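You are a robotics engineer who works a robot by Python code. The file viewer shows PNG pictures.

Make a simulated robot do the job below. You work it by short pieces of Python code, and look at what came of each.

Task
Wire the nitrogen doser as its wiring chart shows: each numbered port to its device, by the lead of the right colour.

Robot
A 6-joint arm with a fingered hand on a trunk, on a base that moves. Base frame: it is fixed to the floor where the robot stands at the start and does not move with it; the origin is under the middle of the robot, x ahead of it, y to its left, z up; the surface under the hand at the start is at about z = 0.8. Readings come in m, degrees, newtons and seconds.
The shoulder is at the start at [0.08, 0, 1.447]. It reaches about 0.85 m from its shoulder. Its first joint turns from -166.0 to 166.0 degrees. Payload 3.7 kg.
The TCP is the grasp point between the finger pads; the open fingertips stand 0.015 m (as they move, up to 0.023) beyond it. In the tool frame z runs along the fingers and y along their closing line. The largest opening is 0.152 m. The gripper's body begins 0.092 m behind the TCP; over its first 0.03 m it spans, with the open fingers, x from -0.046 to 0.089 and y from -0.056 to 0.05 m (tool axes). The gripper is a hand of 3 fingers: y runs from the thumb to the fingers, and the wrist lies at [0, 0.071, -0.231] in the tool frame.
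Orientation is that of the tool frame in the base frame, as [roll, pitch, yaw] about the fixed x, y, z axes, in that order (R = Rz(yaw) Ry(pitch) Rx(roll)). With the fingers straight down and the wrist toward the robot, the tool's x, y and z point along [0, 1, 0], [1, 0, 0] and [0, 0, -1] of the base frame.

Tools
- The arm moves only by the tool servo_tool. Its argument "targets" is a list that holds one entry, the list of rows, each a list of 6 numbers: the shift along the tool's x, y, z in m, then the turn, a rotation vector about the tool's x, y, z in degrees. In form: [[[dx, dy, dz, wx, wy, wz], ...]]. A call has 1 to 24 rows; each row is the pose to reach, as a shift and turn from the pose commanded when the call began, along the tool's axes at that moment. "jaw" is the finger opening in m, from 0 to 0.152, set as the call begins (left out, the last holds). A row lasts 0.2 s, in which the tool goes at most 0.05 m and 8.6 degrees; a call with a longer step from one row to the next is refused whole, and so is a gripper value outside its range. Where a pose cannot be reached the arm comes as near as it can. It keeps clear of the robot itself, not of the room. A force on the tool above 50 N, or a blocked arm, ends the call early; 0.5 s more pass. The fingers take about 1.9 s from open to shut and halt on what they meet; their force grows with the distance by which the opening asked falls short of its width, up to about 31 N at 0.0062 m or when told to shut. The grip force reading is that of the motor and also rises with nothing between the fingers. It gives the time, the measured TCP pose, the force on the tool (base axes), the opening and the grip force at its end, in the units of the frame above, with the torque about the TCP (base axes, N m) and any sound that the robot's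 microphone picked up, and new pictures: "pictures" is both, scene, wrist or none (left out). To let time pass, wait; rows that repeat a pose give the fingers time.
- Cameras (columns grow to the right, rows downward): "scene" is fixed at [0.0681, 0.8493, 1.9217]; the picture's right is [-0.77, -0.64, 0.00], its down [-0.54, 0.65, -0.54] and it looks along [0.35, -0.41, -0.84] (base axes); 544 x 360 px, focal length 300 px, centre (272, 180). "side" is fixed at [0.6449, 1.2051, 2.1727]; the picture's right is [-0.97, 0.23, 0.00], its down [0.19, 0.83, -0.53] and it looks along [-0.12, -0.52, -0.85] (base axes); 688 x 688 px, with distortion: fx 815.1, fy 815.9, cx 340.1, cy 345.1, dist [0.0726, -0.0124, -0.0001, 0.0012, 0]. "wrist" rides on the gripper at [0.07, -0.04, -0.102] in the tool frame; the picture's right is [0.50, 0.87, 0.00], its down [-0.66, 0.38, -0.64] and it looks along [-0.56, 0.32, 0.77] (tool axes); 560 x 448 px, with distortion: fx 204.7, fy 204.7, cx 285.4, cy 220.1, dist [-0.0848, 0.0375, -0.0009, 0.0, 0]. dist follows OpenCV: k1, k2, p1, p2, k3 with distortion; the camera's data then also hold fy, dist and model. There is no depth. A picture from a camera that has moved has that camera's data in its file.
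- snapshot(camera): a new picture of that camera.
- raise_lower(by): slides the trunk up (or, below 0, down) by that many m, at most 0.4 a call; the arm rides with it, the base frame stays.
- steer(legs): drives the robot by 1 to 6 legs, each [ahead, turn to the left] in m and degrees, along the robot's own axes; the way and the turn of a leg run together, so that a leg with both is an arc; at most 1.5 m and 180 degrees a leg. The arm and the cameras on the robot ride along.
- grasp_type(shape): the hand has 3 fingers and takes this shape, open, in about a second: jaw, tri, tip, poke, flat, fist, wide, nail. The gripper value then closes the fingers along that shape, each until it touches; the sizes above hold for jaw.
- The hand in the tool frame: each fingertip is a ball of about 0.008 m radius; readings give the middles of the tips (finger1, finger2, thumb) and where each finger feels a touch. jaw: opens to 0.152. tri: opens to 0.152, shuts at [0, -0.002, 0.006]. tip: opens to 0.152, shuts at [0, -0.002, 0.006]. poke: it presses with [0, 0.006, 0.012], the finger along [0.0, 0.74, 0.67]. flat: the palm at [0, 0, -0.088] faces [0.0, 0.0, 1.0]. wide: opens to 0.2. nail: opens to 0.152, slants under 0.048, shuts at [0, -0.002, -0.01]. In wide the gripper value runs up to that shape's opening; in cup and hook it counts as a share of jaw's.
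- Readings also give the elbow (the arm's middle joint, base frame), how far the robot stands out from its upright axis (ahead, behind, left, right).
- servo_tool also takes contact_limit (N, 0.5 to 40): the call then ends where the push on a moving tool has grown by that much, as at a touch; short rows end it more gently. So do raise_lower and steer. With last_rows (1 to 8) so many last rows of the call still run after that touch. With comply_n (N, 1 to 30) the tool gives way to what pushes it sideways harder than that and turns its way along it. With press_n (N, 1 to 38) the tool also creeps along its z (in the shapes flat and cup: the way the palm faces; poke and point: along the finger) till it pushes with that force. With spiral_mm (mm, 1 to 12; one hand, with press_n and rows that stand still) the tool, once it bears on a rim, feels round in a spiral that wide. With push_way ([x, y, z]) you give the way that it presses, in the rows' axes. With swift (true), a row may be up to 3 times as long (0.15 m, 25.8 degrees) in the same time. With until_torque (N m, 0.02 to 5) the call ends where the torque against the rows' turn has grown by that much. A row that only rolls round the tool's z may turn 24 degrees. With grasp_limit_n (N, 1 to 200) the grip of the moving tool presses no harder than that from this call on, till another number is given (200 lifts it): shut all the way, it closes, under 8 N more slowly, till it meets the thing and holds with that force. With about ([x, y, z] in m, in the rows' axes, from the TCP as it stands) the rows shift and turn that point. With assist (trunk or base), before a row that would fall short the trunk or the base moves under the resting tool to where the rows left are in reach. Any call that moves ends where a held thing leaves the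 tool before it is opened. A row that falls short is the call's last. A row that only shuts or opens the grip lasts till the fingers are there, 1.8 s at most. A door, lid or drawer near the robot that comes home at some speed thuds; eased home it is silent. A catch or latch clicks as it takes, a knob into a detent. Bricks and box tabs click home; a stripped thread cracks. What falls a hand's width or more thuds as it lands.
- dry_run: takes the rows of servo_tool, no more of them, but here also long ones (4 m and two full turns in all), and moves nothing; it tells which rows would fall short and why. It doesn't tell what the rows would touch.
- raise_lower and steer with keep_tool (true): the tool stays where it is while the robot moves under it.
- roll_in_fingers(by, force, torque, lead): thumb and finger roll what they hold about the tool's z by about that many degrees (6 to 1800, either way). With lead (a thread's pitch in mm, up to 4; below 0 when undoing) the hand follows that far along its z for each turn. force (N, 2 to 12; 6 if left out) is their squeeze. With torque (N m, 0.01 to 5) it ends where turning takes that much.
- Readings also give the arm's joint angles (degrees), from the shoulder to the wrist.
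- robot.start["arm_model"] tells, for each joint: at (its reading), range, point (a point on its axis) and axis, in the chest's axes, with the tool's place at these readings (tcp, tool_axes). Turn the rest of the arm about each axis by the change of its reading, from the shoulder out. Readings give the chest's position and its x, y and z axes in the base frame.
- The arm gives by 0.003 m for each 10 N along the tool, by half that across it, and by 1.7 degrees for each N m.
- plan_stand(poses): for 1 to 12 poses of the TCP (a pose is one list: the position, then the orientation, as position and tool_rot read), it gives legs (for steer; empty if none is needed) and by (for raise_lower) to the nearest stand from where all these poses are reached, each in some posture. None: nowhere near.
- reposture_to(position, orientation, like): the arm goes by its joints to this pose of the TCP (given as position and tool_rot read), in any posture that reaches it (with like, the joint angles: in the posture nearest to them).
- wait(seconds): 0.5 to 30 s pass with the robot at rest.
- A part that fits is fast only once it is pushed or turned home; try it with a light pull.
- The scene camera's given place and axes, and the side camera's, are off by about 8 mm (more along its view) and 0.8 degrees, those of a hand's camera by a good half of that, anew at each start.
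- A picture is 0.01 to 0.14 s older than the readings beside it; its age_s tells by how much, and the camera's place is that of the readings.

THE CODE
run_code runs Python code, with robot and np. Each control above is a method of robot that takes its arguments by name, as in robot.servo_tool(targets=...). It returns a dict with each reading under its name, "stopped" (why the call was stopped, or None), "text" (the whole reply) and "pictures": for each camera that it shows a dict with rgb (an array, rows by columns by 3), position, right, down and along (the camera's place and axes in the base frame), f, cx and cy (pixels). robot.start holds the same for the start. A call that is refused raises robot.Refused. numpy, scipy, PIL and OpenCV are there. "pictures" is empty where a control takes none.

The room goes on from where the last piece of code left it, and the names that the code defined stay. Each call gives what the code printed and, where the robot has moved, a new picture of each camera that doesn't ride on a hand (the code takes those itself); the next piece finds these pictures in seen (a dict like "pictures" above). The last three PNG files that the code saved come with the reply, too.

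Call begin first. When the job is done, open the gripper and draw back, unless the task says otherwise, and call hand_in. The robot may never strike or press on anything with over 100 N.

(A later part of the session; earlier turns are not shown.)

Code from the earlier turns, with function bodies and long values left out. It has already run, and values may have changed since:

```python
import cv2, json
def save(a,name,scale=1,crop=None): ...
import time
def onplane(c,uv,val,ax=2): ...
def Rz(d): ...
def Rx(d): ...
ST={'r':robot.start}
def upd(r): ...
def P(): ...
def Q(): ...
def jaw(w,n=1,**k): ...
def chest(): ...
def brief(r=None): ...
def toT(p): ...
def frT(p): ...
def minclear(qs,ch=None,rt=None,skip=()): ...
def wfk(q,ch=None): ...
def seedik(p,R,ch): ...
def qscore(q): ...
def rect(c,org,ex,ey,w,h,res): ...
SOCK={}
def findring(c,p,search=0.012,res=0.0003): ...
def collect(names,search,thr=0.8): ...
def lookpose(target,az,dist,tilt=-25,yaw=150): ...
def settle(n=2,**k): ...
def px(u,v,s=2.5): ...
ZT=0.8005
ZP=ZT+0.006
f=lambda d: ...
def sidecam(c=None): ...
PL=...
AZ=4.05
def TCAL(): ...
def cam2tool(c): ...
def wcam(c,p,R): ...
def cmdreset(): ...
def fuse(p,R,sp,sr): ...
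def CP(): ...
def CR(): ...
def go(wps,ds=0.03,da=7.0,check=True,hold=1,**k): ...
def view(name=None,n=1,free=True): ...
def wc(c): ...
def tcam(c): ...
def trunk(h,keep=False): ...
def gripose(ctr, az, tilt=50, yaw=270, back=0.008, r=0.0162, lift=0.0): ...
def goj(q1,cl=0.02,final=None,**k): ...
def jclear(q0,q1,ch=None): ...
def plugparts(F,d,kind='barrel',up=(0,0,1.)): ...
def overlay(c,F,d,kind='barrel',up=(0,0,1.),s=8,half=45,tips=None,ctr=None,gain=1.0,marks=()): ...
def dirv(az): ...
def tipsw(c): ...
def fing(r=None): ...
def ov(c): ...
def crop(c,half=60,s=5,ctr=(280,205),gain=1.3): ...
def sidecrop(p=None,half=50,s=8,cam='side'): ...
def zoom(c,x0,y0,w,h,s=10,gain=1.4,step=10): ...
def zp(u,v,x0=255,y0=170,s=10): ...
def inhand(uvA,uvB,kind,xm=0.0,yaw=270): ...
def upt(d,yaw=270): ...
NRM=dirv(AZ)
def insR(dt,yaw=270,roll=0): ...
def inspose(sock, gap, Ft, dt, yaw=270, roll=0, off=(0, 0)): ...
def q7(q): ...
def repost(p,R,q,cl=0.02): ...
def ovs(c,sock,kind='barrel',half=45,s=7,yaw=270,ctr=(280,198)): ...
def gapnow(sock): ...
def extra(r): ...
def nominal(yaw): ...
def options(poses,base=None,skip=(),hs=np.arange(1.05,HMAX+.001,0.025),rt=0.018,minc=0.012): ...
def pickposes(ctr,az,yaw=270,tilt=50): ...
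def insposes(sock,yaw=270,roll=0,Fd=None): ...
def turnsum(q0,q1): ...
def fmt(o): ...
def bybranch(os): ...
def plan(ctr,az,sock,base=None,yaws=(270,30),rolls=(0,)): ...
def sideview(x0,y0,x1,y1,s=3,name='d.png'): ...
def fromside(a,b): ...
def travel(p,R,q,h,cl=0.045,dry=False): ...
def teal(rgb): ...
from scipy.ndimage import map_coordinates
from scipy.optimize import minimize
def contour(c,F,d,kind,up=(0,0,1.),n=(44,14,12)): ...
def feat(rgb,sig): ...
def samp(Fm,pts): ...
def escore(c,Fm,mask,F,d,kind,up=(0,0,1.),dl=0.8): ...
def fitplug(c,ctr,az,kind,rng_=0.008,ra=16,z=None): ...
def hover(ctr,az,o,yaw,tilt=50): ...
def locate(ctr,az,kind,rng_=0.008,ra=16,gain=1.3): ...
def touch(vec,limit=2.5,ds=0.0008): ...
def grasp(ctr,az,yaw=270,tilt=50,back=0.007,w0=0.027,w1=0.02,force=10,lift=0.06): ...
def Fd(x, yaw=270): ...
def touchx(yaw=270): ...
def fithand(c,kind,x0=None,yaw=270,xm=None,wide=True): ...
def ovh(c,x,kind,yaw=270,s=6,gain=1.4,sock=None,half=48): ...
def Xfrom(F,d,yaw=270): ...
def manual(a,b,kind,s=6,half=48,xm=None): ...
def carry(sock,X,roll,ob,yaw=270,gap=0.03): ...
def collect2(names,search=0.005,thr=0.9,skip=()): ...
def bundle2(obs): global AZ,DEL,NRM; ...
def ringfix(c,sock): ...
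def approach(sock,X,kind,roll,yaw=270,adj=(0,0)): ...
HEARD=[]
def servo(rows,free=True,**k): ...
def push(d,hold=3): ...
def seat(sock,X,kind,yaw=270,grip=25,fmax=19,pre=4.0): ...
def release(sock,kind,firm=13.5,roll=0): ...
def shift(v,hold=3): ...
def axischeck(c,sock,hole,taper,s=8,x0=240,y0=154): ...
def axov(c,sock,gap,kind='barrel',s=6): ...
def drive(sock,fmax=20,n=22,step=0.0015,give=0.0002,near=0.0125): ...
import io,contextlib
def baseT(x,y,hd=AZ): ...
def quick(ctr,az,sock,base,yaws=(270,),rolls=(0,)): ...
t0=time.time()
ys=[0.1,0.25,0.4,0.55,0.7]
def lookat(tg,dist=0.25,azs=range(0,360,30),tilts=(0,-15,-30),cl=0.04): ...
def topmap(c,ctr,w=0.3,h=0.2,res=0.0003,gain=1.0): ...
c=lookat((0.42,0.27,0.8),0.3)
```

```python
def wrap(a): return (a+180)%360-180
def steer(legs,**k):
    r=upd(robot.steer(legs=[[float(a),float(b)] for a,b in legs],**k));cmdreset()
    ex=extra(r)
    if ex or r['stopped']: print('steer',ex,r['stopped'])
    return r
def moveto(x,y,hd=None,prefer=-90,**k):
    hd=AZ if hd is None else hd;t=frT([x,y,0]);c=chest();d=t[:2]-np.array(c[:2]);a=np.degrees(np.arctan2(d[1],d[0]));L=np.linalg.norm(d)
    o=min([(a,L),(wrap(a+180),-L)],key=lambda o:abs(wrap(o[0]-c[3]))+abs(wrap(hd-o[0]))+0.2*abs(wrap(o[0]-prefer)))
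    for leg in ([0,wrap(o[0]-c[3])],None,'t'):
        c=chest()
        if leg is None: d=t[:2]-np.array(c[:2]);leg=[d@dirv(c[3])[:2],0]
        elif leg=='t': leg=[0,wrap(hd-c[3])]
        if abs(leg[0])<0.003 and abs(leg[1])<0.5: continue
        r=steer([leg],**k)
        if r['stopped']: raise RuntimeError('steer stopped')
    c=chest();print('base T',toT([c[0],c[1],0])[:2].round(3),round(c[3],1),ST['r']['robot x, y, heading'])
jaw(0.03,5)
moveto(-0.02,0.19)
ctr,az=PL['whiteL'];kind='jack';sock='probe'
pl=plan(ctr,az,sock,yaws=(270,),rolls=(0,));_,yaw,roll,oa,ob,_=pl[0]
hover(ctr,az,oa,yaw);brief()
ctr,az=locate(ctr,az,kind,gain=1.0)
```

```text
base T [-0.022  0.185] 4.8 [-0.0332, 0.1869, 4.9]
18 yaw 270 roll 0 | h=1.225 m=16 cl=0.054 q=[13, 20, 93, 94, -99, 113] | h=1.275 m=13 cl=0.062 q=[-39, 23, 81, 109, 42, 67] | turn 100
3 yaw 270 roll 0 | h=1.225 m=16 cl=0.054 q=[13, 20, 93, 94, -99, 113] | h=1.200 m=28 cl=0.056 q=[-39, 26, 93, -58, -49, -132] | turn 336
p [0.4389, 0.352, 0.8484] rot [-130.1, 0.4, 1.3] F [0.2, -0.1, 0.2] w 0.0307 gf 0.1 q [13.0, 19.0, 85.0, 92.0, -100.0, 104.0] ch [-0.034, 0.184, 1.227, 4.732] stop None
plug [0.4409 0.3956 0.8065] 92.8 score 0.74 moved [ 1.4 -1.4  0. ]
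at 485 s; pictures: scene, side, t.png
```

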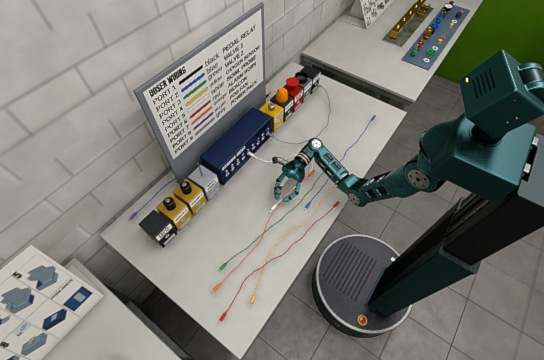

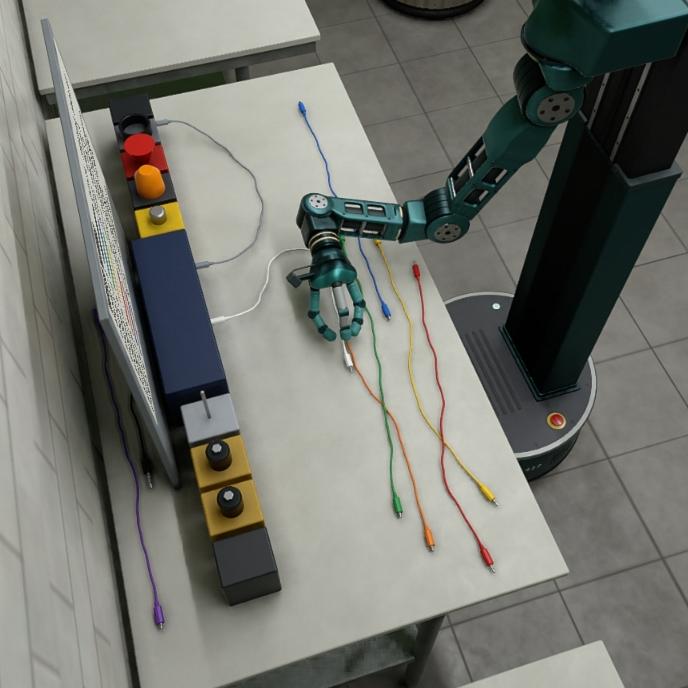

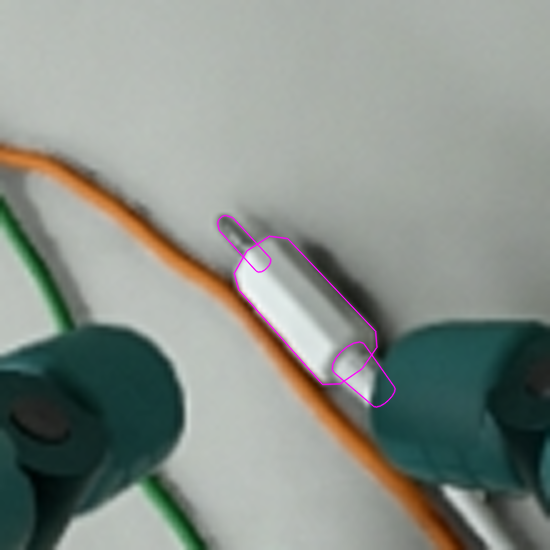

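```python
c0,c=grasp(ctr,az)
X=fithand(c,kind);save(np.hstack([ovh(c,X,kind,gain=1.1),cv2.resize(c['rgb'],(720,576))]),'t.png')
```

```text
w 0.014 gf 0.1 r [16.4 15.9 15. ] z [7.1 5.6 5. ] F [0.21, -0.27, 0.85] {}
w 0.0103 gf 10.0 r [11.5 12.1  4.8] z [4.6 5.2 1.5] F [-0.05, -0.14, 0.1] {'touch': [[0.0053, 0.0071, 0.007], [-0.0043, 0.0072, 0.0067], None]}
touches True 0.8222 True 0.822 nominal 0.8186
w 0.0103 gf 10.1 r [11.5 12.1  4.8] z [4.6 5.2 1.5] F [0.17, 0.36, 0.27] {'touch': [[0.0043, 0.0071, 0.0062], [-0.0047, 0.0072, 0.0077], None]}
inhand lat,along,down,tilt,yaw [-0.2  4.3 15.8 41.8 -0.3] score 0.62 xm -0.2
at 499 s; pictures: scene, side, t.png
```

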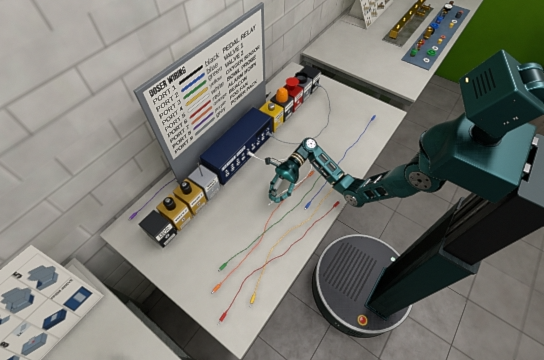

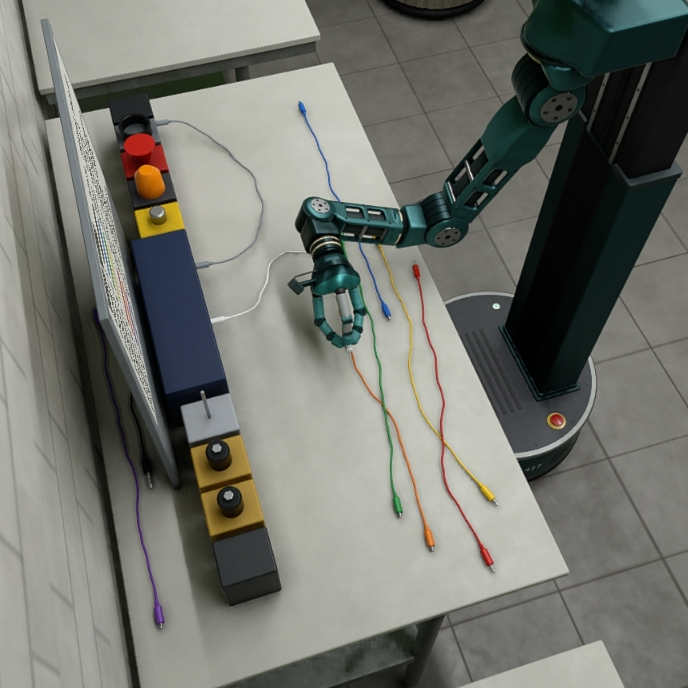

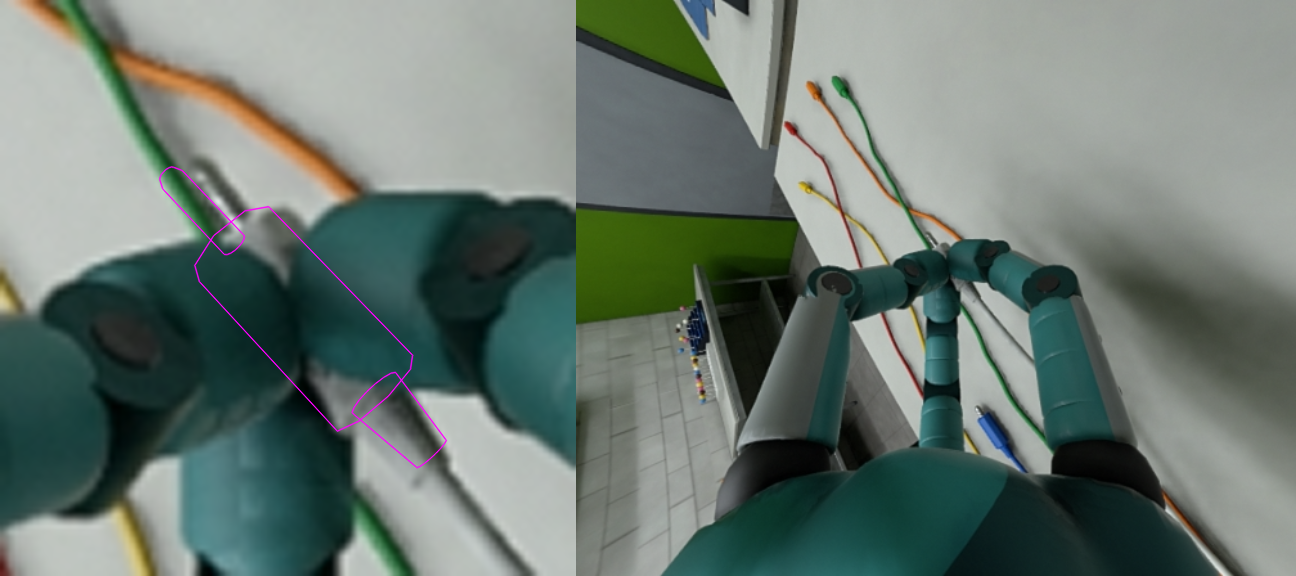

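```python
def fithand(cs,kind,x0=None,yaw=270,xm=None,wide=True):
    cs=cs if isinstance(cs,list) else [cs];cc=TCAL()
    mask=np.max([teal(c['rgb']) for c in cs],0).astype(np.float32);F1=[feat(c['rgb'],1.0) for c in cs];F2=[feat(c['rgb'],0.6) for c in cs]
    xm=touchx(yaw) if xm is None else xm;xm=0 if xm is None else xm
    x0=np.array([xm,3,14,47,2.]) if x0 is None else np.array(x0,float)
    def sc_(x,Fs,dl):
        F,d=Fd(x,yaw);pts,nr,w=contour(cc,F,d,kind,upt(d,yaw),n=(44,22,16))
        g=np.mean([np.sqrt(np.tanh(np.linalg.norm(samp(Fm,pts+nr*dl)-samp(Fm,pts-nr*dl),axis=1)/0.4)+1e-3) for Fm in Fs],0)**2
        w=w*(1-map_coordinates(mask,[pts[:,1],pts[:,0]],order=1,mode='nearest'))
        return (w*(g-0.15)).sum()/25-0.01*((x[0]-xm)/0.6)**2-0.01*((x[4]-1.5)/2.0)**2
    ga=np.arange(-4,4.1,1.33) if wide else np.array([-1.,0,1]);gd=np.arange(-2,2.1,1.) if wide else np.array([-1.,0,1]);gt=np.arange(-9,9.1,3) if wide else np.array([-3.,0,3])
    L=sorted([(-sc_(x0+[0,a,b,t,0],F1,1.2),a,b,t) for a in ga for b in gd for t in gt]);best=None
    for l in L[:4]:
        xs=x0+[0,l[1],l[2],l[3],0];s=minimize(lambda x:-sc_(x,F2,0.8),xs,method='Nelder-Mead',options=dict(initial_simplex=xs+np.vstack([np.zeros(5),np.diag([.4,.7,.5,1.5,1.5])]),xatol=0.03,fatol=1e-4))
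        if best is None or s.fun<best.fun:best=s
    print('inhand lat,along,down,tilt,yaw',best.x.round(1),'score',round(-best.fun,2),'xm',round(xm,1))
    return best.x
X=manual((201,170),(432,470),kind);c1=c
c=carry(sock,X,roll,ob);brief();ringfix(c,sock)
save(np.hstack([ovh(c,X,kind,sock=sock,gain=1.4),cv2.resize(c['rgb'],(720,576))]),'t.png')
```

```text
F [ 1.4 -2.7 26.6] tilt 45.8 yaw 3.7 res [0.9 0.6 1.8]
[ 0.2  3.2 16.4 45.9  3.7]
w 0.0102 gf 10.1 r [11.5 12.1  4.8] z [4.6 5.2 1.5] F [-0.3, 1.1, 0.8] {'touch': [[0.0051, 0.0072, 0.008], [-0.0048, 0.0062, 0.0079], None]}
w 0.0102 gf 9.9 r [11.5 12.1  4.8] z [4.6 5.2 1.5] F [-0.09, 0.04, -0.01] {'touch': [[0.0047, 0.0069, 0.008], [-0.0035, 0.0067, 0.0082], None]}
p [0.6206, 0.5024, 0.8645] rot [-134.2, 0.1, -82.2] F [-0.5, 0.0, -1.1] w 0.0102 gf 9.9 q [-33.0, 29.0, 65.0, 105.0, 31.0, 75.0] ch [-0.033, 0.185, 1.272, 4.732] stop None
ring not found 0.6478474
at 507 s; pictures: scene, side, t.png
```

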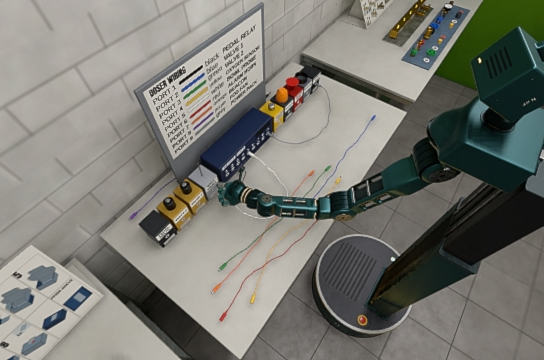

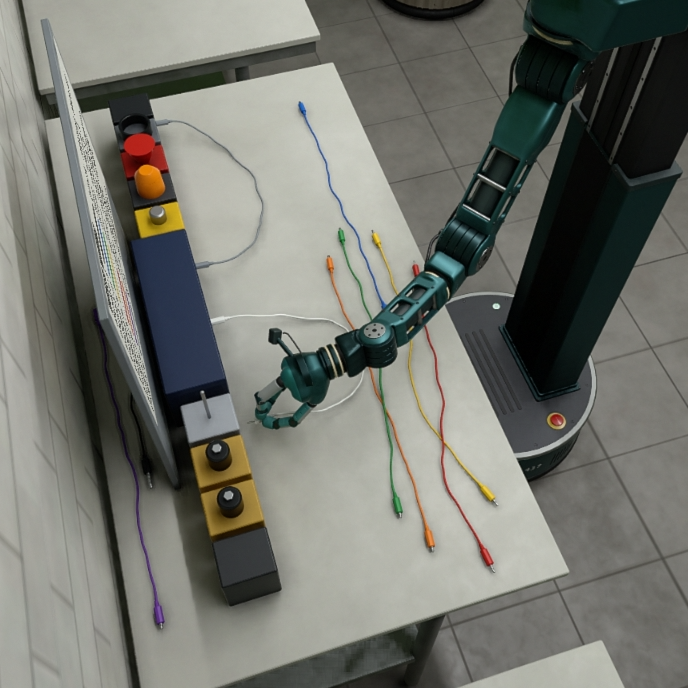

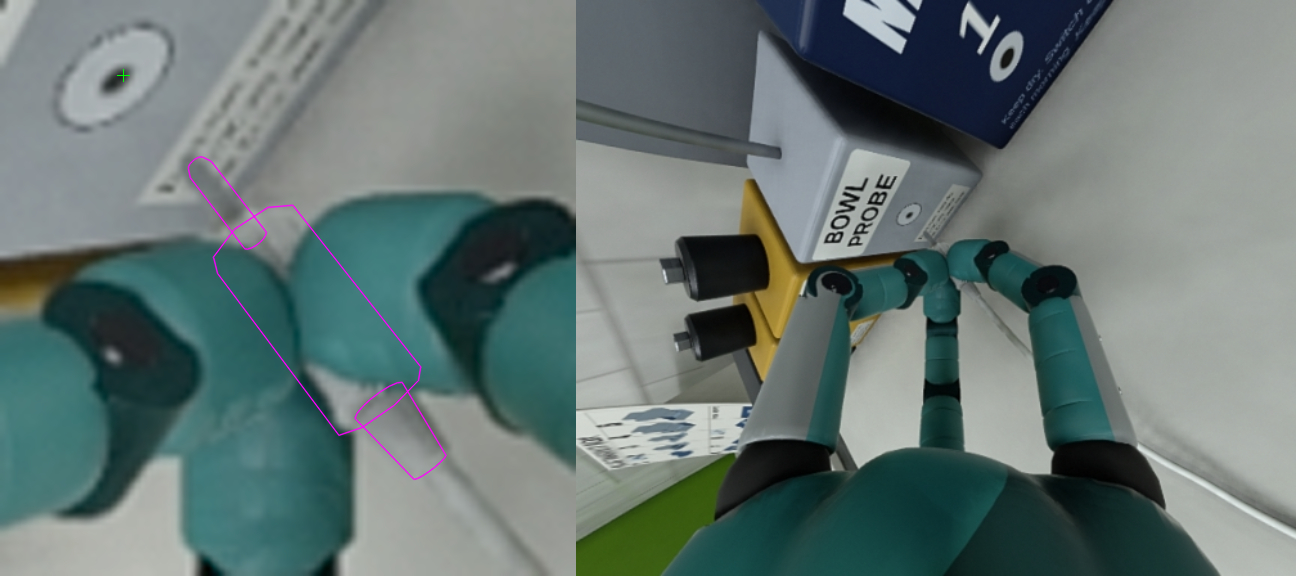

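```python
LB=0.0272
def findhole(c,p,search=0.005,res=0.0002,rh=0.0028):
    ex=frT([0,-1,0]);ey=np.array([0,0,-1.]);n0=int(0.0057/res);y,x=np.mgrid[-n0:n0+1,-n0:n0+1]*res
    t=cv2.GaussianBlur((np.hypot(x,y)>rh).astype(np.float32),(0,0),0.0008/res);n=t.shape[0]+2*int(search/res)
    g=rect(c,p,ex,ey,n,n,res).min(2).astype(np.float32)
    m=cv2.matchTemplate(g,t,cv2.TM_CCOEFF_NORMED);j,i=np.unravel_index(m.argmax(),m.shape);c0=(m.shape[0]-1)/2
    return p+ex*(i-c0)*res+ey*(j-c0)*res,m.max()
def ringfix(c,sock):
    q,s_=findhole(wc(c),SOCK[sock]);q2,s2,_=findring(wc(c),SOCK[sock],0.005)
    if q2 is not None and s2>0.9: q,s_=q2,s2
    if s_<0.85: raise RuntimeError(f'hole not found {s_}')
    e=toT(q-SOCK[sock]);print('ring off',(e[1:]*1e3).round(1),round(s_,2));return e[1:]
X=manual((201,170),(432,470),kind,xm=0.2)
c=approach(sock,X,kind,roll)
save(ovh(c,X,kind,sock=sock,gain=1.3,s=6),'t.png')
```

```text
F [ 1.3 -2.8 26.9] tilt 47.5 yaw 2.6 res [0.6 0.4 1.3]
[ 0.5  3.5 15.9 47.6  2.6]
ring off [ 1.  -0.2] 0.96
stopped True pin depth mm 2.9
w 0.0102 gf 9.8 r [11.5 12.1  4.8] z [4.6 5.2 1.5] F [-0.04, 0.58, -0.41] {'touch': [[0.0058, 0.0084, 0.0092], [-0.0057, 0.0067, 0.0085], None]}
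at 514 s; pictures: scene, side, t.png
```

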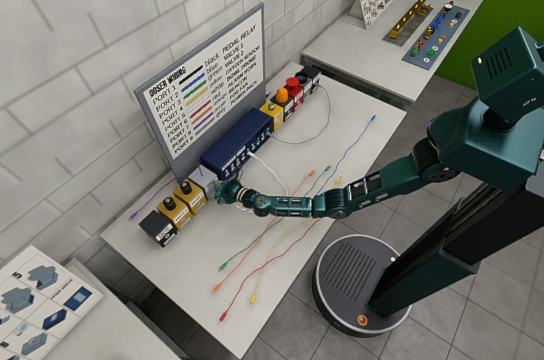

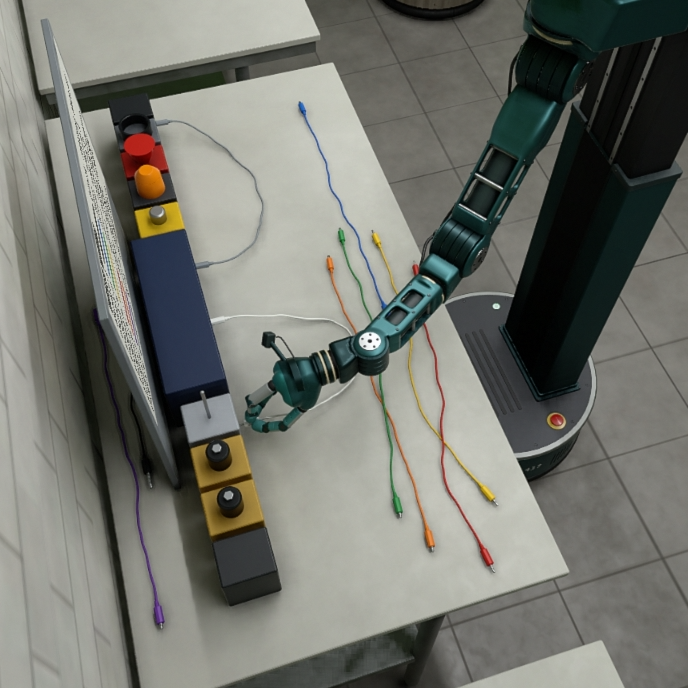

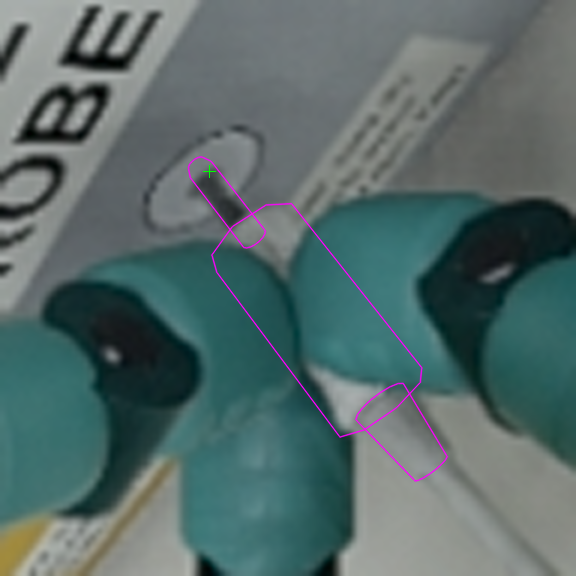

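```python
def seat(sock,X,kind,yaw=270,grip=25,pre=4.5,fmax=20):
    HEARD.clear();log=[];xs=toT(SOCK[sock])[0];ims=[]
    def rec(F): log.append(f"{(xs-toT(P())[0])*1e3:.1f}:{-F[0]:.1f}({F[1]:.1f},{F[2]:.1f})")
    for i in range(12):
        F=push(0.001,2);rec(F)
        if -F[0]>pre or HEARD: break
    F=push(-0.0015,2);rec(F)
    jaw(0.0,4,free=False,grasp_limit_n=3);F=toT(settle(3,free=False)['mean force']);log.append('eased');rec(F)
    jaw(0.0,4,free=False,grasp_limit_n=grip);print(' '.join(log));fing()
    ims.append(ovh(view(None,1,False),X,kind,yaw,4,1.6,sock))
    ok=drive(sock,fmax)
    if not ok: ims.append(ovh(view(None,1,False),X,kind,yaw,4,1.6,sock))
    return ok,ims
def finish(sock,X,kind,roll,**k):
    ok,ims=seat(sock,X,kind,**k);print('SNAP' if ok else 'NOT SEATED')
    if ok: ims.append(cv2.resize(release(sock,kind,roll=roll),(384,384)))
    save(np.hstack(ims),'f.png');return ok
ok=finish(sock,X,kind,roll)
```

```text
32.6:2.8(-0.1,-0.5) 32.2:2.9(0.6,-0.2) 32.0:3.7(0.1,-0.1) 28.2:3.2(0.1,-0.1) 27.7:3.4(-0.0,-0.3) 27.8:4.0(-0.1,-0.1) 27.4:5.7(-0.2,-0.1) 26.8:1.1(-0.4,-0.5) eased 27.1:-0.5(-0.4,-0.1)
w 0.0097 gf 25.1 r [11.8 11.6  0.8] z [ 5.5  5.2 -2.3] F [0.28, -0.23, 0.05] {'touch': [[0.0063, 0.0083, 0.0111], [-0.006, 0.0079, 0.0113], None]}
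27.0:3.1(-0.3,0.2) 26.7:5.8(-0.8,0.8) 26.2:8.7(-0.5,1.1) 24.2:4.9(-0.1,0.8) 24.1:8.1(0.3,1.4) 20.6:5.4(-0.0,0.8) 18.1:5.4(-0.8,1.4) 18.1:5.1(0.3,0.5) 16.6:5.0(-0.7,1.4) 13.3:5.3(-0.6,1.3) 12.2:3.9(-0.4,0.9)
w 0.0097 gf 25.1 r [10.3 10.2  0.6] z [ 4.3  5.2 -0.9] F [-3.87, -0.71, 0.89] {'touch': [None, [-0.0054, 0.0048, 0.0077], None]}
NOT SEATED
at 547 s; pictures: scene, side, f.png
```

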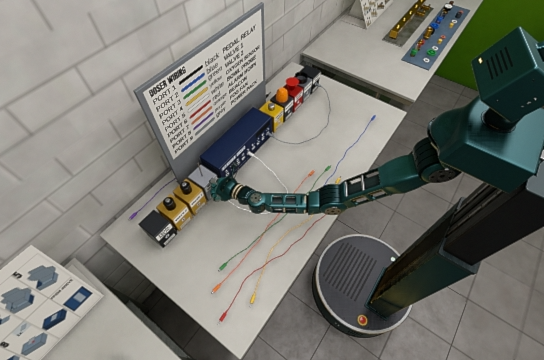

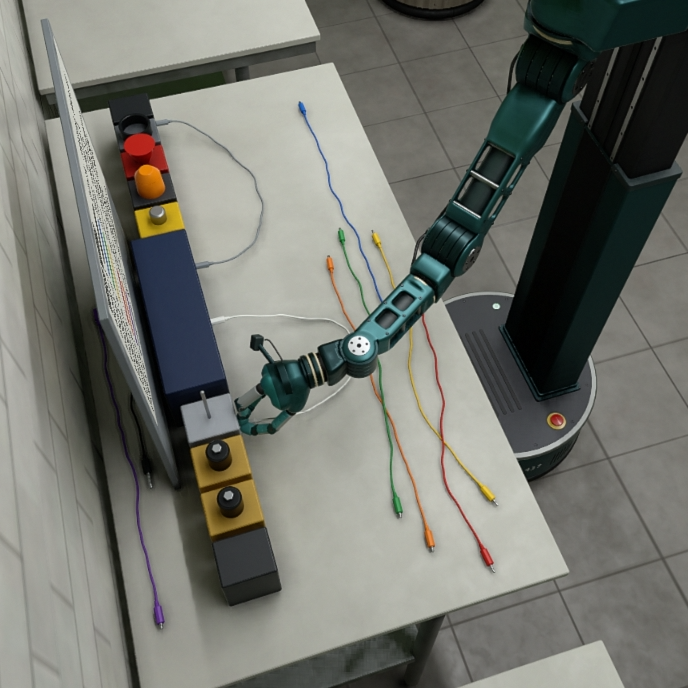

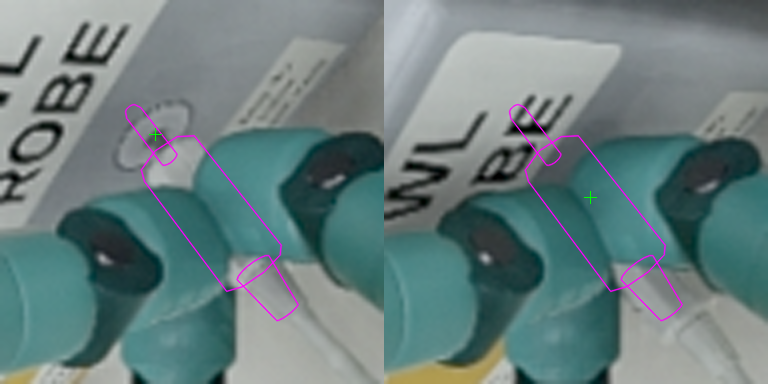

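```python
F=push(-0.004,2);print(F)
jaw(0.0,4,free=False,grasp_limit_n=2);fing()
F=push(-0.008,2);print(F)
go([(CP()-NRM*0.005,CR())],ds=0.001,hold=4,free=False,jaw=0.018);fing()
go([(CP()-NRM*0.012+[0,0,0.018],CR())],ds=0.003,free=False);cmdreset()
go([(CP()-NRM*0.012+frT([0,0.025,0]),CR())],ds=0.01)
def fitgap(c,sock,kind):
    cc=wc(c);mask=teal(c['rgb']).astype(np.float32);F2=feat(c['rgb'],0.7)
    best=max((escore(cc,F2,mask,SOCK[sock]-NRM*g+frT([0,y,0]),NRM,kind)-20000*y*y,g,y) for g in np.arange(-0.001,0.013,0.0004) for y in np.arange(-0.002,0.0021,0.0005))
    print('gap fit',np.round(best,4));return best[1],best[2]
c=view(None,2);g,y=fitgap(c,sock,kind)
save(overlay(wc(c),SOCK[sock]-NRM*g+frT([0,y,0]),NRM,kind,half=45,s=7,gain=1.2,marks=[SOCK[sock]]),'t.png')
```

```text
[-1.1672  0.223   2.9   ]
w 0.0002 gf 2.5 r [10.1 10.5  4.4] z [7.3 7.8 4.1] F [-1.45, -0.06, 3.15] {'touch': [[0.0044, 0.008, 0.0133], [-0.0052, 0.0072, 0.0115], None]}
[3.6241 1.4878 2.61  ]
w 0.0175 gf 0.0 r [17.1 18.5 16.6] z [6.2 5.8 5.7] F [-0.18, -0.21, 0.0] {}
gap fit [0.3608 0.0038 0.0015]
at 563 s; pictures: scene, side, t.png
```

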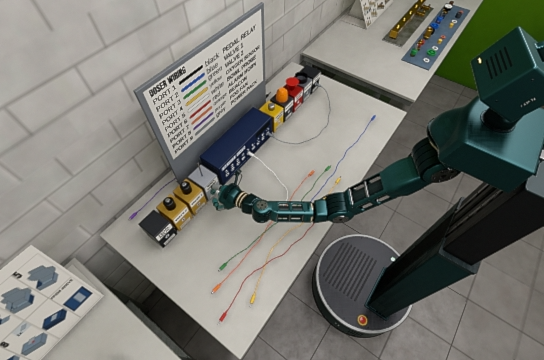

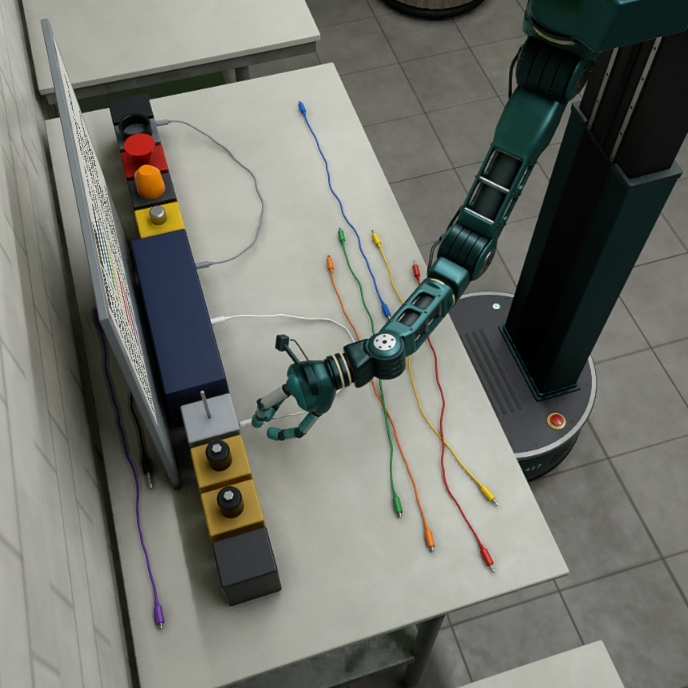

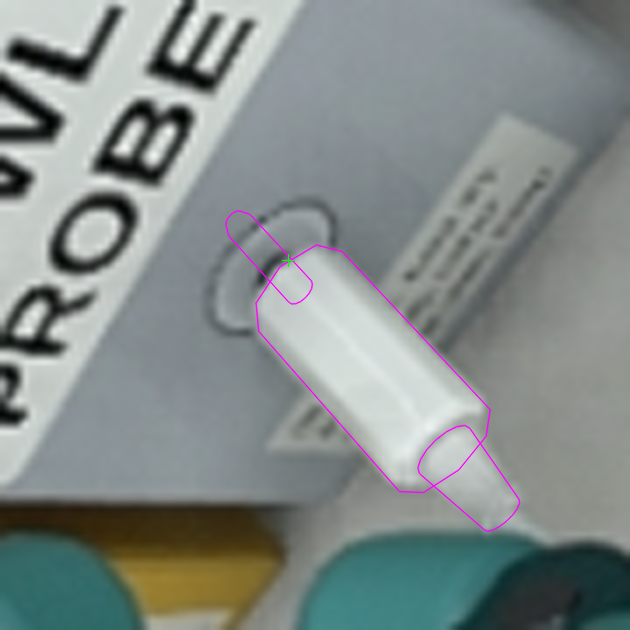

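```python
def regrip(sock,kind,gap,off,roll=0,dn=12.8,along=3.0,grip=25):
    global X
    X=np.array([0,along,dn,50,0.]);F,d=Fd(X);p,R=inspose(sock,gap,F,d,270,roll,off);up=Rz(AZ)@Rx(roll)@[0,0,1.]
    go([(p-NRM*0.01+up*0.022,R)],ds=0.01,jaw=0.019);view()
    go([(p-NRM*0.004+up*0.01,R),(p,R)],ds=0.003,free=False);fing()
    jaw(0.008,6,free=False,grasp_limit_n=4);fing()
    F=toT(settle(3,free=False)['mean force'])
    if np.hypot(F[1],F[2])>1: F=shift([0,F[1]*0.0003,F[2]*0.0003]);print(F)
    jaw(0.0,4,free=False,grasp_limit_n=grip);fing()
    return ovh(view(None,1,False),X,kind,270,4,1.4,sock)
im=regrip(sock,kind,0.0045,(0.0017,0));HEARD.clear();ok=drive(sock,near=0.015);print(ok)
ims=[im]
ims.append(cv2.resize(release(sock,kind),(384,384)) if ok else ovh(view(None,1,False),X,kind,270,4,1.4,sock))
save(np.hstack(ims),'f.png')
```

```text
w 0.0178 gf 0.1 r [18.6 18.5 16.6] z [6.8 5.8 5.7] F [0.3, 0.4, 1.0] {}
w 0.0081 gf 0.1 r [14.  14.  11.8] z [7.4 6.9 6.8] F [-1.25, 0.38, 0.36] {'touch': [[0.0061, 0.0085, 0.0073], [-0.0056, 0.0069, 0.0075], None]}
[-0.7128  0.5517  0.54  ]
w 0.0042 gf 25.0 r [12.1 11.6  2.7] z [4.9 6.  0.1] F [0.39, 0.54, 1.91] {'touch': [[0.0048, 0.0079, 0.0107], [-0.0055, 0.0083, 0.0106], [-0.0005, 0.0041, 0.0084]]}
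  >> ['heard: snap']
26.6:3.1(-0.2,2.9) 26.5:6.5(-0.6,2.7) 26.3:10.3(-1.3,3.1) 25.3:11.6(-1.1,2.8) 24.2:13.5(-1.3,2.6) 23.9:14.2(-1.2,2.1) 19.8:8.9(-0.2,2.4) snap 19.8:11.4(0.0,2.1) 16.5:7.7(-0.2,2.4)
w 0.0043 gf 25.6 r [10.1  9.8  4.5] z [ 5.   4.9 -0.8] F [-7.71, -0.72, 2.37] {'touch': [[0.005, 0.0065, 0.0114], [-0.005, 0.0068, 0.0106], None]}
True
16.4:10.0 16.3:11.2 16.2:13.0 unloaded [1.  2.4 1.5] back 8 [1.9 0.2 1. ]
w 0.0159 gf 0.1 r [15.8 16.1 15.5] z [5.5 7.4 5.3] F [-0.32, -0.21, 0.26] {}
at 600 s; pictures: scene, side, f.png
```

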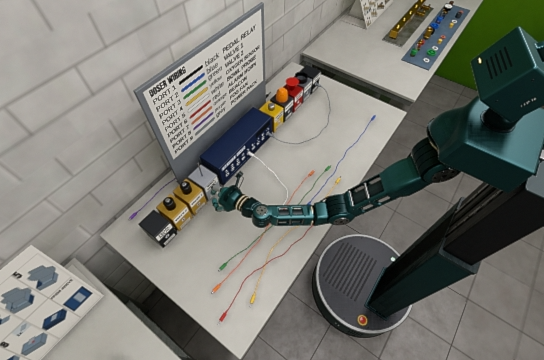

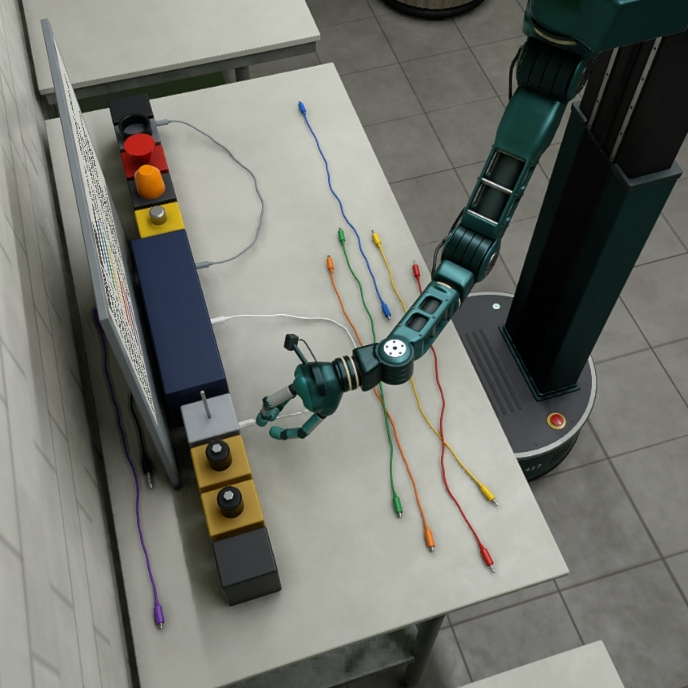

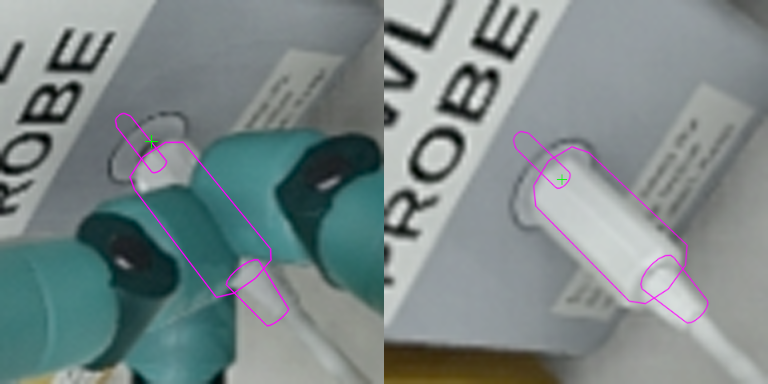

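```python
for nm,sk in [('blueR','2'),('blueL','v1'),('blueL','2'),('orangeR','beacon'),('redR','horn'),('yellowR','oxy'),('orangeL','7')]:
    print(nm,sk);pl=plan(*PL[nm],sk,None,(270,),(0,30,-30))
```

```text
blueR 2
27 yaw 270 roll 0 | h=1.200 m=43 cl=0.054 q=[41, 24, 92, -73, -59, -121] | h=1.200 m=21 cl=0.041 q=[-23, 16, 110, -36, -43, -151] | turn 95
26 yaw 270 roll -30 | h=1.200 m=43 cl=0.054 q=[41, 24, 92, -73, -59, -121] | h=1.300 m=20 cl=0.065 q=[-31, 15, 84, -73, -34, -140] | turn 99
20 yaw 270 roll 30 | h=1.200 m=43 cl=0.054 q=[41, 24, 92, -73, -59, -121] | h=1.200 m=15 cl=0.041 q=[-14, 12, 112, -23, -38, -131] | turn 99
6 yaw 270 roll -30 | h=1.200 m=43 cl=0.054 q=[41, 24, 92, -73, -59, -121] | h=1.300 m=20 cl=0.065 q=[-31, 15, 84, 107, 34, 40] | turn 355
blueL v1
blueL 2
orangeR beacon
redR horn
yellowR oxy
-2 yaw 270 roll 0 | h=1.150 m=0 cl=0.023 q=[-33, 10, 126, -114, -112, -141] | h=1.325 m=19 cl=0.066 q=[32, 15, 83, -106, 32, -73] | turn 117
-4 yaw 270 roll 30 | h=1.150 m=0 cl=0.023 q=[-33, 10, 126, -114, -112, -141] | h=1.275 m=14 cl=0.049 q=[38, 21, 81, -107, 41, -40] | turn 132
-4 yaw 270 roll -30 | h=1.150 m=0 cl=0.023 q=[-33, 10, 126, -114, -112, -141] | h=1.200 m=15 cl=0.041 q=[24, 14, 108, -144, 40, -60] | turn 139
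-19 yaw 270 roll -30 | h=1.150 m=0 cl=0.023 q=[-33, 10, 126, -114, -112, -141] | h=1.200 m=17 cl=0.041 q=[24, 14, 108, 36, -40, 120] | turn 323
orangeL 7
17 yaw 270 roll -30 | h=1.175 m=35 cl=0.048 q=[-38, 33, 82, 68, -51, 123] | h=1.200 m=12 cl=0.038 q=[-3, 10, 114, -8, -36, 157] | turn 89
14 yaw 270 roll 30 | h=1.250 m=9 cl=0.054 q=[-38, 30, 70, -100, 46, -76] | h=1.225 m=12 cl=0.049 q=[16, 10, 108, -149, 34, 3] | turn 91
14 yaw 270 roll 30 | h=1.175 m=35 cl=0.048 q=[-38, 33, 82, 68, -51, 123] | h=1.350 m=8 cl=0.049 q=[16, 8, 84, 80, -17, 130] | turn 89
9 yaw 270 roll 0 | h=1.175 m=35 cl=0.048 q=[-38, 33, 82, 68, -51, 123] | h=1.250 m=3 cl=0.062 q=[7, 8, 109, 13, -29, 169] | turn 85
at 600 s; pictures: none, as the robot has not moved
```

```python
print(onplane(sidecam(),np.array([600,640.]),0.8),onplane(sidecam(),np.array([465,687.]),0.8),toT(onplane(sidecam(),np.array([600,640.]),0.8)))
for uv in [(474,280),(498,347),(540,340)]: print(onplane(sidecam(),np.array(uv,float),0.22),onplane(sidecam(),np.array(uv,float),0.3))
go([(CP()-NRM*0.06+[0,0,0.02],CR())]);trunk(1.42);brief()
moveto(0.05,0.34,hd=AZ+90,prefer=60);brief()
```

```text
[0.1722 0.9932 0.8   ] [0.4037 1.0119 0.8   ] [0.2419 0.9786 0.8   ]
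[-0.0791 -0.1363  0.22  ] [-0.0492 -0.0814  0.3   ]
[-0.0701  0.1041  0.22  ] [-0.0406  0.1492  0.3   ]
[-0.1928  0.1092  0.22  ] [-0.1583  0.1541  0.3   ]
p [0.5528, 0.5291, 1.0613] rot [-129.9, 0.0, -86.2] F [-0.2, 0.0, 0.4] w 0.0159 gf 0.0 q [-44.0, 24.0, 81.0, 105.0, 46.0, 69.0] ch [-0.034, 0.184, 1.42, 4.732] stop None
base T [0.053 0.344] 94.2 [0.0292, 0.3485, 94.3]
p [-0.3107, 0.9368, 1.0631] rot [-130.0, 0.1, 3.4] F [-0.1, 0.6, 0.5] w 0.0159 gf 0.0 q [-44.0, 24.0, 82.0, 105.0, 47.0, 69.0] ch [0.028, 0.346, 1.42, 94.181] stop None
at 611 s; pictures: scene, side
```

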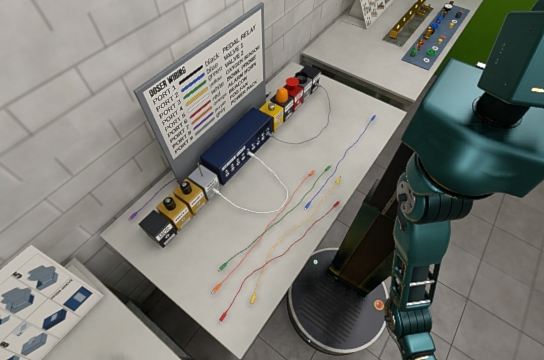

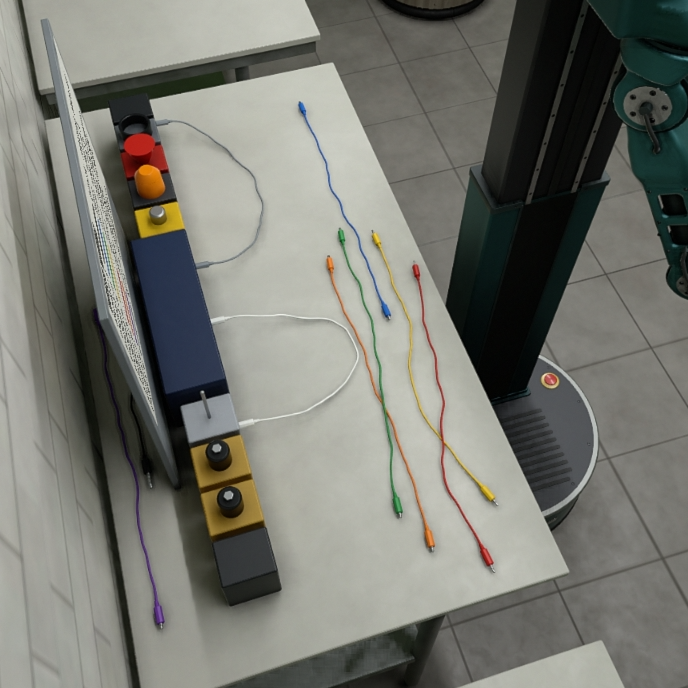

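```python
def basey(): c=chest();return toT([c[0],c[1],0])[1]
def baseat(y):
    c=chest();u=dirv(c[3]);t=(y-basey())/toT(u)[1];return (c[0]+u[0]*t,c[1]+u[1]*t,c[3])
def scany(poses,ys,**k):
    out=[]
    for y in ys:
        if not -0.42<=y<=0.6: continue
        os=[o for o in options(poses,baseat(y),hs=np.arange(1.15,1.46,0.05),**k) if max(o['q0'][0],o['q1'][0])<116]
        for o in bybranch(os): o['y']=y;out.append(o)
    return out
def plan2(ctr,az,sock,rolls=(0,),ya=None):
    y0=basey();yp=toT(ctr-0.2*dirv(az))[1]-0.08;yk=toT(SOCK[sock])[1]-0.08
    A=scany(pickposes(ctr,az),[y0]+list(yp+np.arange(-0.15,0.31,0.05)*-1+0.1) if ya is None else [ya]);out=[]
    for roll in rolls:
        B=scany(insposes(sock,270,roll),sorted(set([a['y'] for a in A if -0.35<a['y']-yk<0.2]+list(yk+np.arange(-0.3,0.16,0.05)))))
        for a in A:
            for b in B:
                if abs((a['q1'][3]+a['q1'][5])-(b['q0'][3]+b['q0'][5]))>170: continue
                dy=abs(a['y']-b['y']);out.append((min(a['score'],b['score'])+0.1*(a['score']+b['score'])-20*dy-3*(dy>0.001)-2*(abs(a['y']-y0)>0.001)-abs(roll)*0.1,roll,a,b))
    out.sort(key=lambda x:-x[0])
    for o in out[:2]: print(f"{o[0]:.0f} roll {o[1]} | y={o[2]['y']:.2f} {fmt(o[2])} | y={o[3]['y']:.2f} {fmt(o[3])} | turn {turnsum(o[2]['q1'],np.r_[o[3]['q0']]):.0f}")
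    return out[0][1:]
def drivey(y,**k):
    for i in range(2):
        d=(y-basey())/toT(dirv(chest()[3]))[1]
        if abs(d)<0.015: break
        xe=toT([*chest()[:2],0])[0]-0.053;he=wrap(chest()[3]-AZ-90)
        turn=float(np.clip(-he+np.sign(d)*np.degrees(xe/0.5),-2,2)) if abs(d)>0.1 else 0
        r=steer([[d,turn]],**k)
        if r['stopped']: raise RuntimeError('steer stopped')
    c=chest();print('base T',toT([c[0],c[1],0])[:2].round(3),round(c[3],1))
def travel2(p,R,o,first='joint'):
    # joint move and drive along the table, then trunk to the planned height
    p=np.array(p,float)
    if abs(o['y']-basey())>0.015:
        if first=='joint':
            b=baseat(o['y']);c=chest();sh=np.array([c[0]-b[0],c[1]-b[1],0]);q=min(seedik(p,R,(b[0],b[1],o['h'],b[2])),key=lambda s:np.abs(s-o['q0']).max())
            travel(p+sh+[0,0,0.02],R,q,o['h']+0.02);drivey(o['y']);go([(p+[0,0,0.02],R)]);trunk(o['h']);return
        drivey(o['y'])
    ch=list(chest());ch[2]=o['h'];q=min(seedik(p,R,ch),key=lambda s:np.abs(s-o['q0']).max())
    if np.abs(q-o['q0']).max()>40: raise RuntimeError('branch')
    travel(p,R,q,o['h'])
def hover2(ctr,az,o,first='joint'):
    ps=pickposes(ctr,az);travel2(*ps[0],o,first);go([ps[1]],jaw=0.03)
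def carry2(sock,X,roll,o,first='joint',gap=0.03):
    F,d=Fd(X);ps=insposes(sock,270,roll,(F,d));travel2(*ps[0],o,first);fing()
    go([inspose(sock,0.06,F,d,270,roll)],ds=0.015);view()
    go([inspose(sock,gap,F,d,270,roll)],ds=0.01);c=view('pre',2);fing();return c
ctr,az=PL['greenL'];kind='barrel';sock='v2'
t0=time.time();roll,oa,ob=plan2(ctr,az,sock);print(time.time()-t0)
print(travel(*pickposes(ctr,az)[0],oa['q0'],oa['h'],dry=True))
for t in np.linspace(0,1,7): print(wfk(Q()+(oa['q0']-Q())*t)[0])
```

```text
39 roll 0 | y=0.34 h=1.300 m=31 cl=0.054 q=[92, 15, 84, 89, -84, 99] | y=0.34 h=1.300 m=18 cl=0.073 q=[59, 16, 86, 112, 34, 65] | turn 88
37 roll 0 | y=0.35 h=1.300 m=31 cl=0.054 q=[92, 15, 84, 89, -84, 99] | y=0.35 h=1.300 m=18 cl=0.073 q=[59, 16, 86, 113, 34, 65] | turn 88
4.439467668533325
(np.float64(1.4205), (0.1932, 'table'))
[-0.3103  0.937   1.0637]
[-0.1626  1.0423  1.0855]
[0.0076 1.0793 1.096 ]
[0.1729 1.0477 1.0917]
[0.3095 0.956  1.0729]
[0.3976 0.8196 1.0438]
[0.4236 0.6602 1.0112]
at 611 s; pictures: none, as the robot has not moved
```

```python
hover2(ctr,az,oa);brief()
ctr,az=locate(ctr,az,kind)
```

```text
p [0.4235, 0.661, 0.8478] rot [-129.8, 0.0, -4.0] F [-0.4, 0.5, -0.6] w 0.0292 gf 0.3 q [92.0, 16.0, 73.0, 90.0, -84.0, 89.0] ch [0.027, 0.347, 1.302, 94.157] stop None
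plug [0.4258 0.7029 0.8065] 88.8 score 0.94 moved [-1.1 -1.9  0. ]
at 620 s; pictures: scene, side, t.png
```

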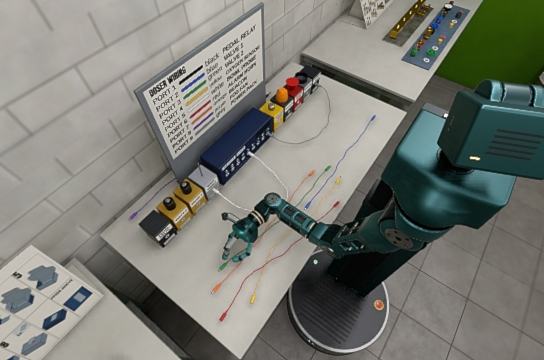

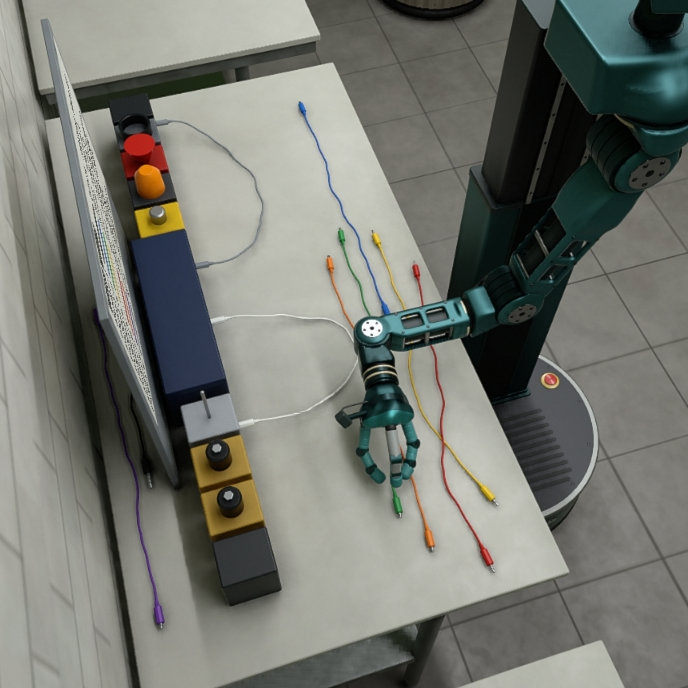

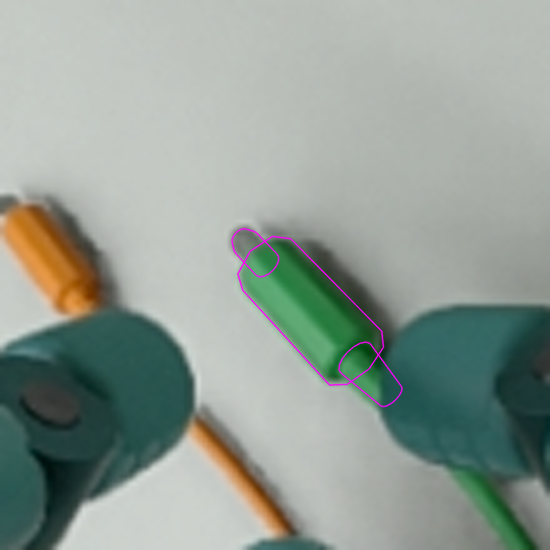

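```python
def pickcarry(first='joint',gain=1.5,**k):
    global X,c
    c0,c1=grasp(ctr,az,w1=0.0185,**k);X=fithand([c0,c1],kind);im0=ovh(c1,X,kind,gain=1.2,s=5)
    if touchx() is None or not 38<X[3]<58: save(im0,'t.png');print('BAD HOLD');return
    c=carry2(sock,X,roll,ob,first);brief();ringfix(c,sock)
    X=fithand([c1,c],kind,X,wide=False)
    save(np.hstack([im0,ovh(c,X,kind,sock=sock,gain=gain,s=5),cv2.resize(c['rgb'][:336,60:480],(600,480))]),'t.png')
pickcarry()
```

```text
w 0.0136 gf 0.2 r [16.1 16.3 14.3] z [6.9 6.7 6.5] F [-0.26, -0.04, 0.42] {'touch': [None, [-0.0166, 0.016, 0.0119], None]}
w 0.0125 gf 10.3 r [13.  10.6  6.4] z [3.6 4.7 2.3] F [0.06, -0.09, 0.2] {'touch': [[0.0059, 0.0077, 0.009], [-0.0056, 0.0067, 0.0087], None]}
touches True 0.8217 True 0.8208 nominal 0.8186
w 0.0125 gf 10.2 r [13.  10.6  6.4] z [3.6 4.7 2.3] F [0.17, -0.2, -0.54] {'touch': [[0.0059, 0.0078, 0.0083], [-0.0048, 0.0071, 0.0078], None]}
inhand lat,along,down,tilt,yaw [ 0.2  3.8 17.  42.9  3.5] score 0.79 xm 0.6
w 0.0122 gf 10.2 r [11.6 10.6  6.4] z [3.4 4.7 2.3] F [0.3, 0.2, 0.2] {'touch': [[0.0056, 0.0079, 0.0087], [-0.0042, 0.0072, 0.008], None]}
w 0.0122 gf 9.6 r [11.6 10.6  6.4] z [3.4 4.7 2.3] F [-0.29, -0.37, -0.13] {'touch': [[0.0065, 0.0081, 0.0085], [-0.0045, 0.0075, 0.0076], None]}
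p [0.6108, 0.673, 0.8668] rot [-137.1, 0.0, -82.4] F [-0.3, -0.1, 0.0] w 0.0122 gf 9.6 q [64.0, 25.0, 68.0, 115.0, 25.0, 66.0] ch [0.027, 0.347, 1.302, 94.157] stop None
ring off [ 1.4 -0. ] 0.96
inhand lat,along,down,tilt,yaw [ 0.8  3.2 14.7 44.1  2.6] score 0.67 xm 1.0
at 646 s; pictures: scene, side, t.png
```

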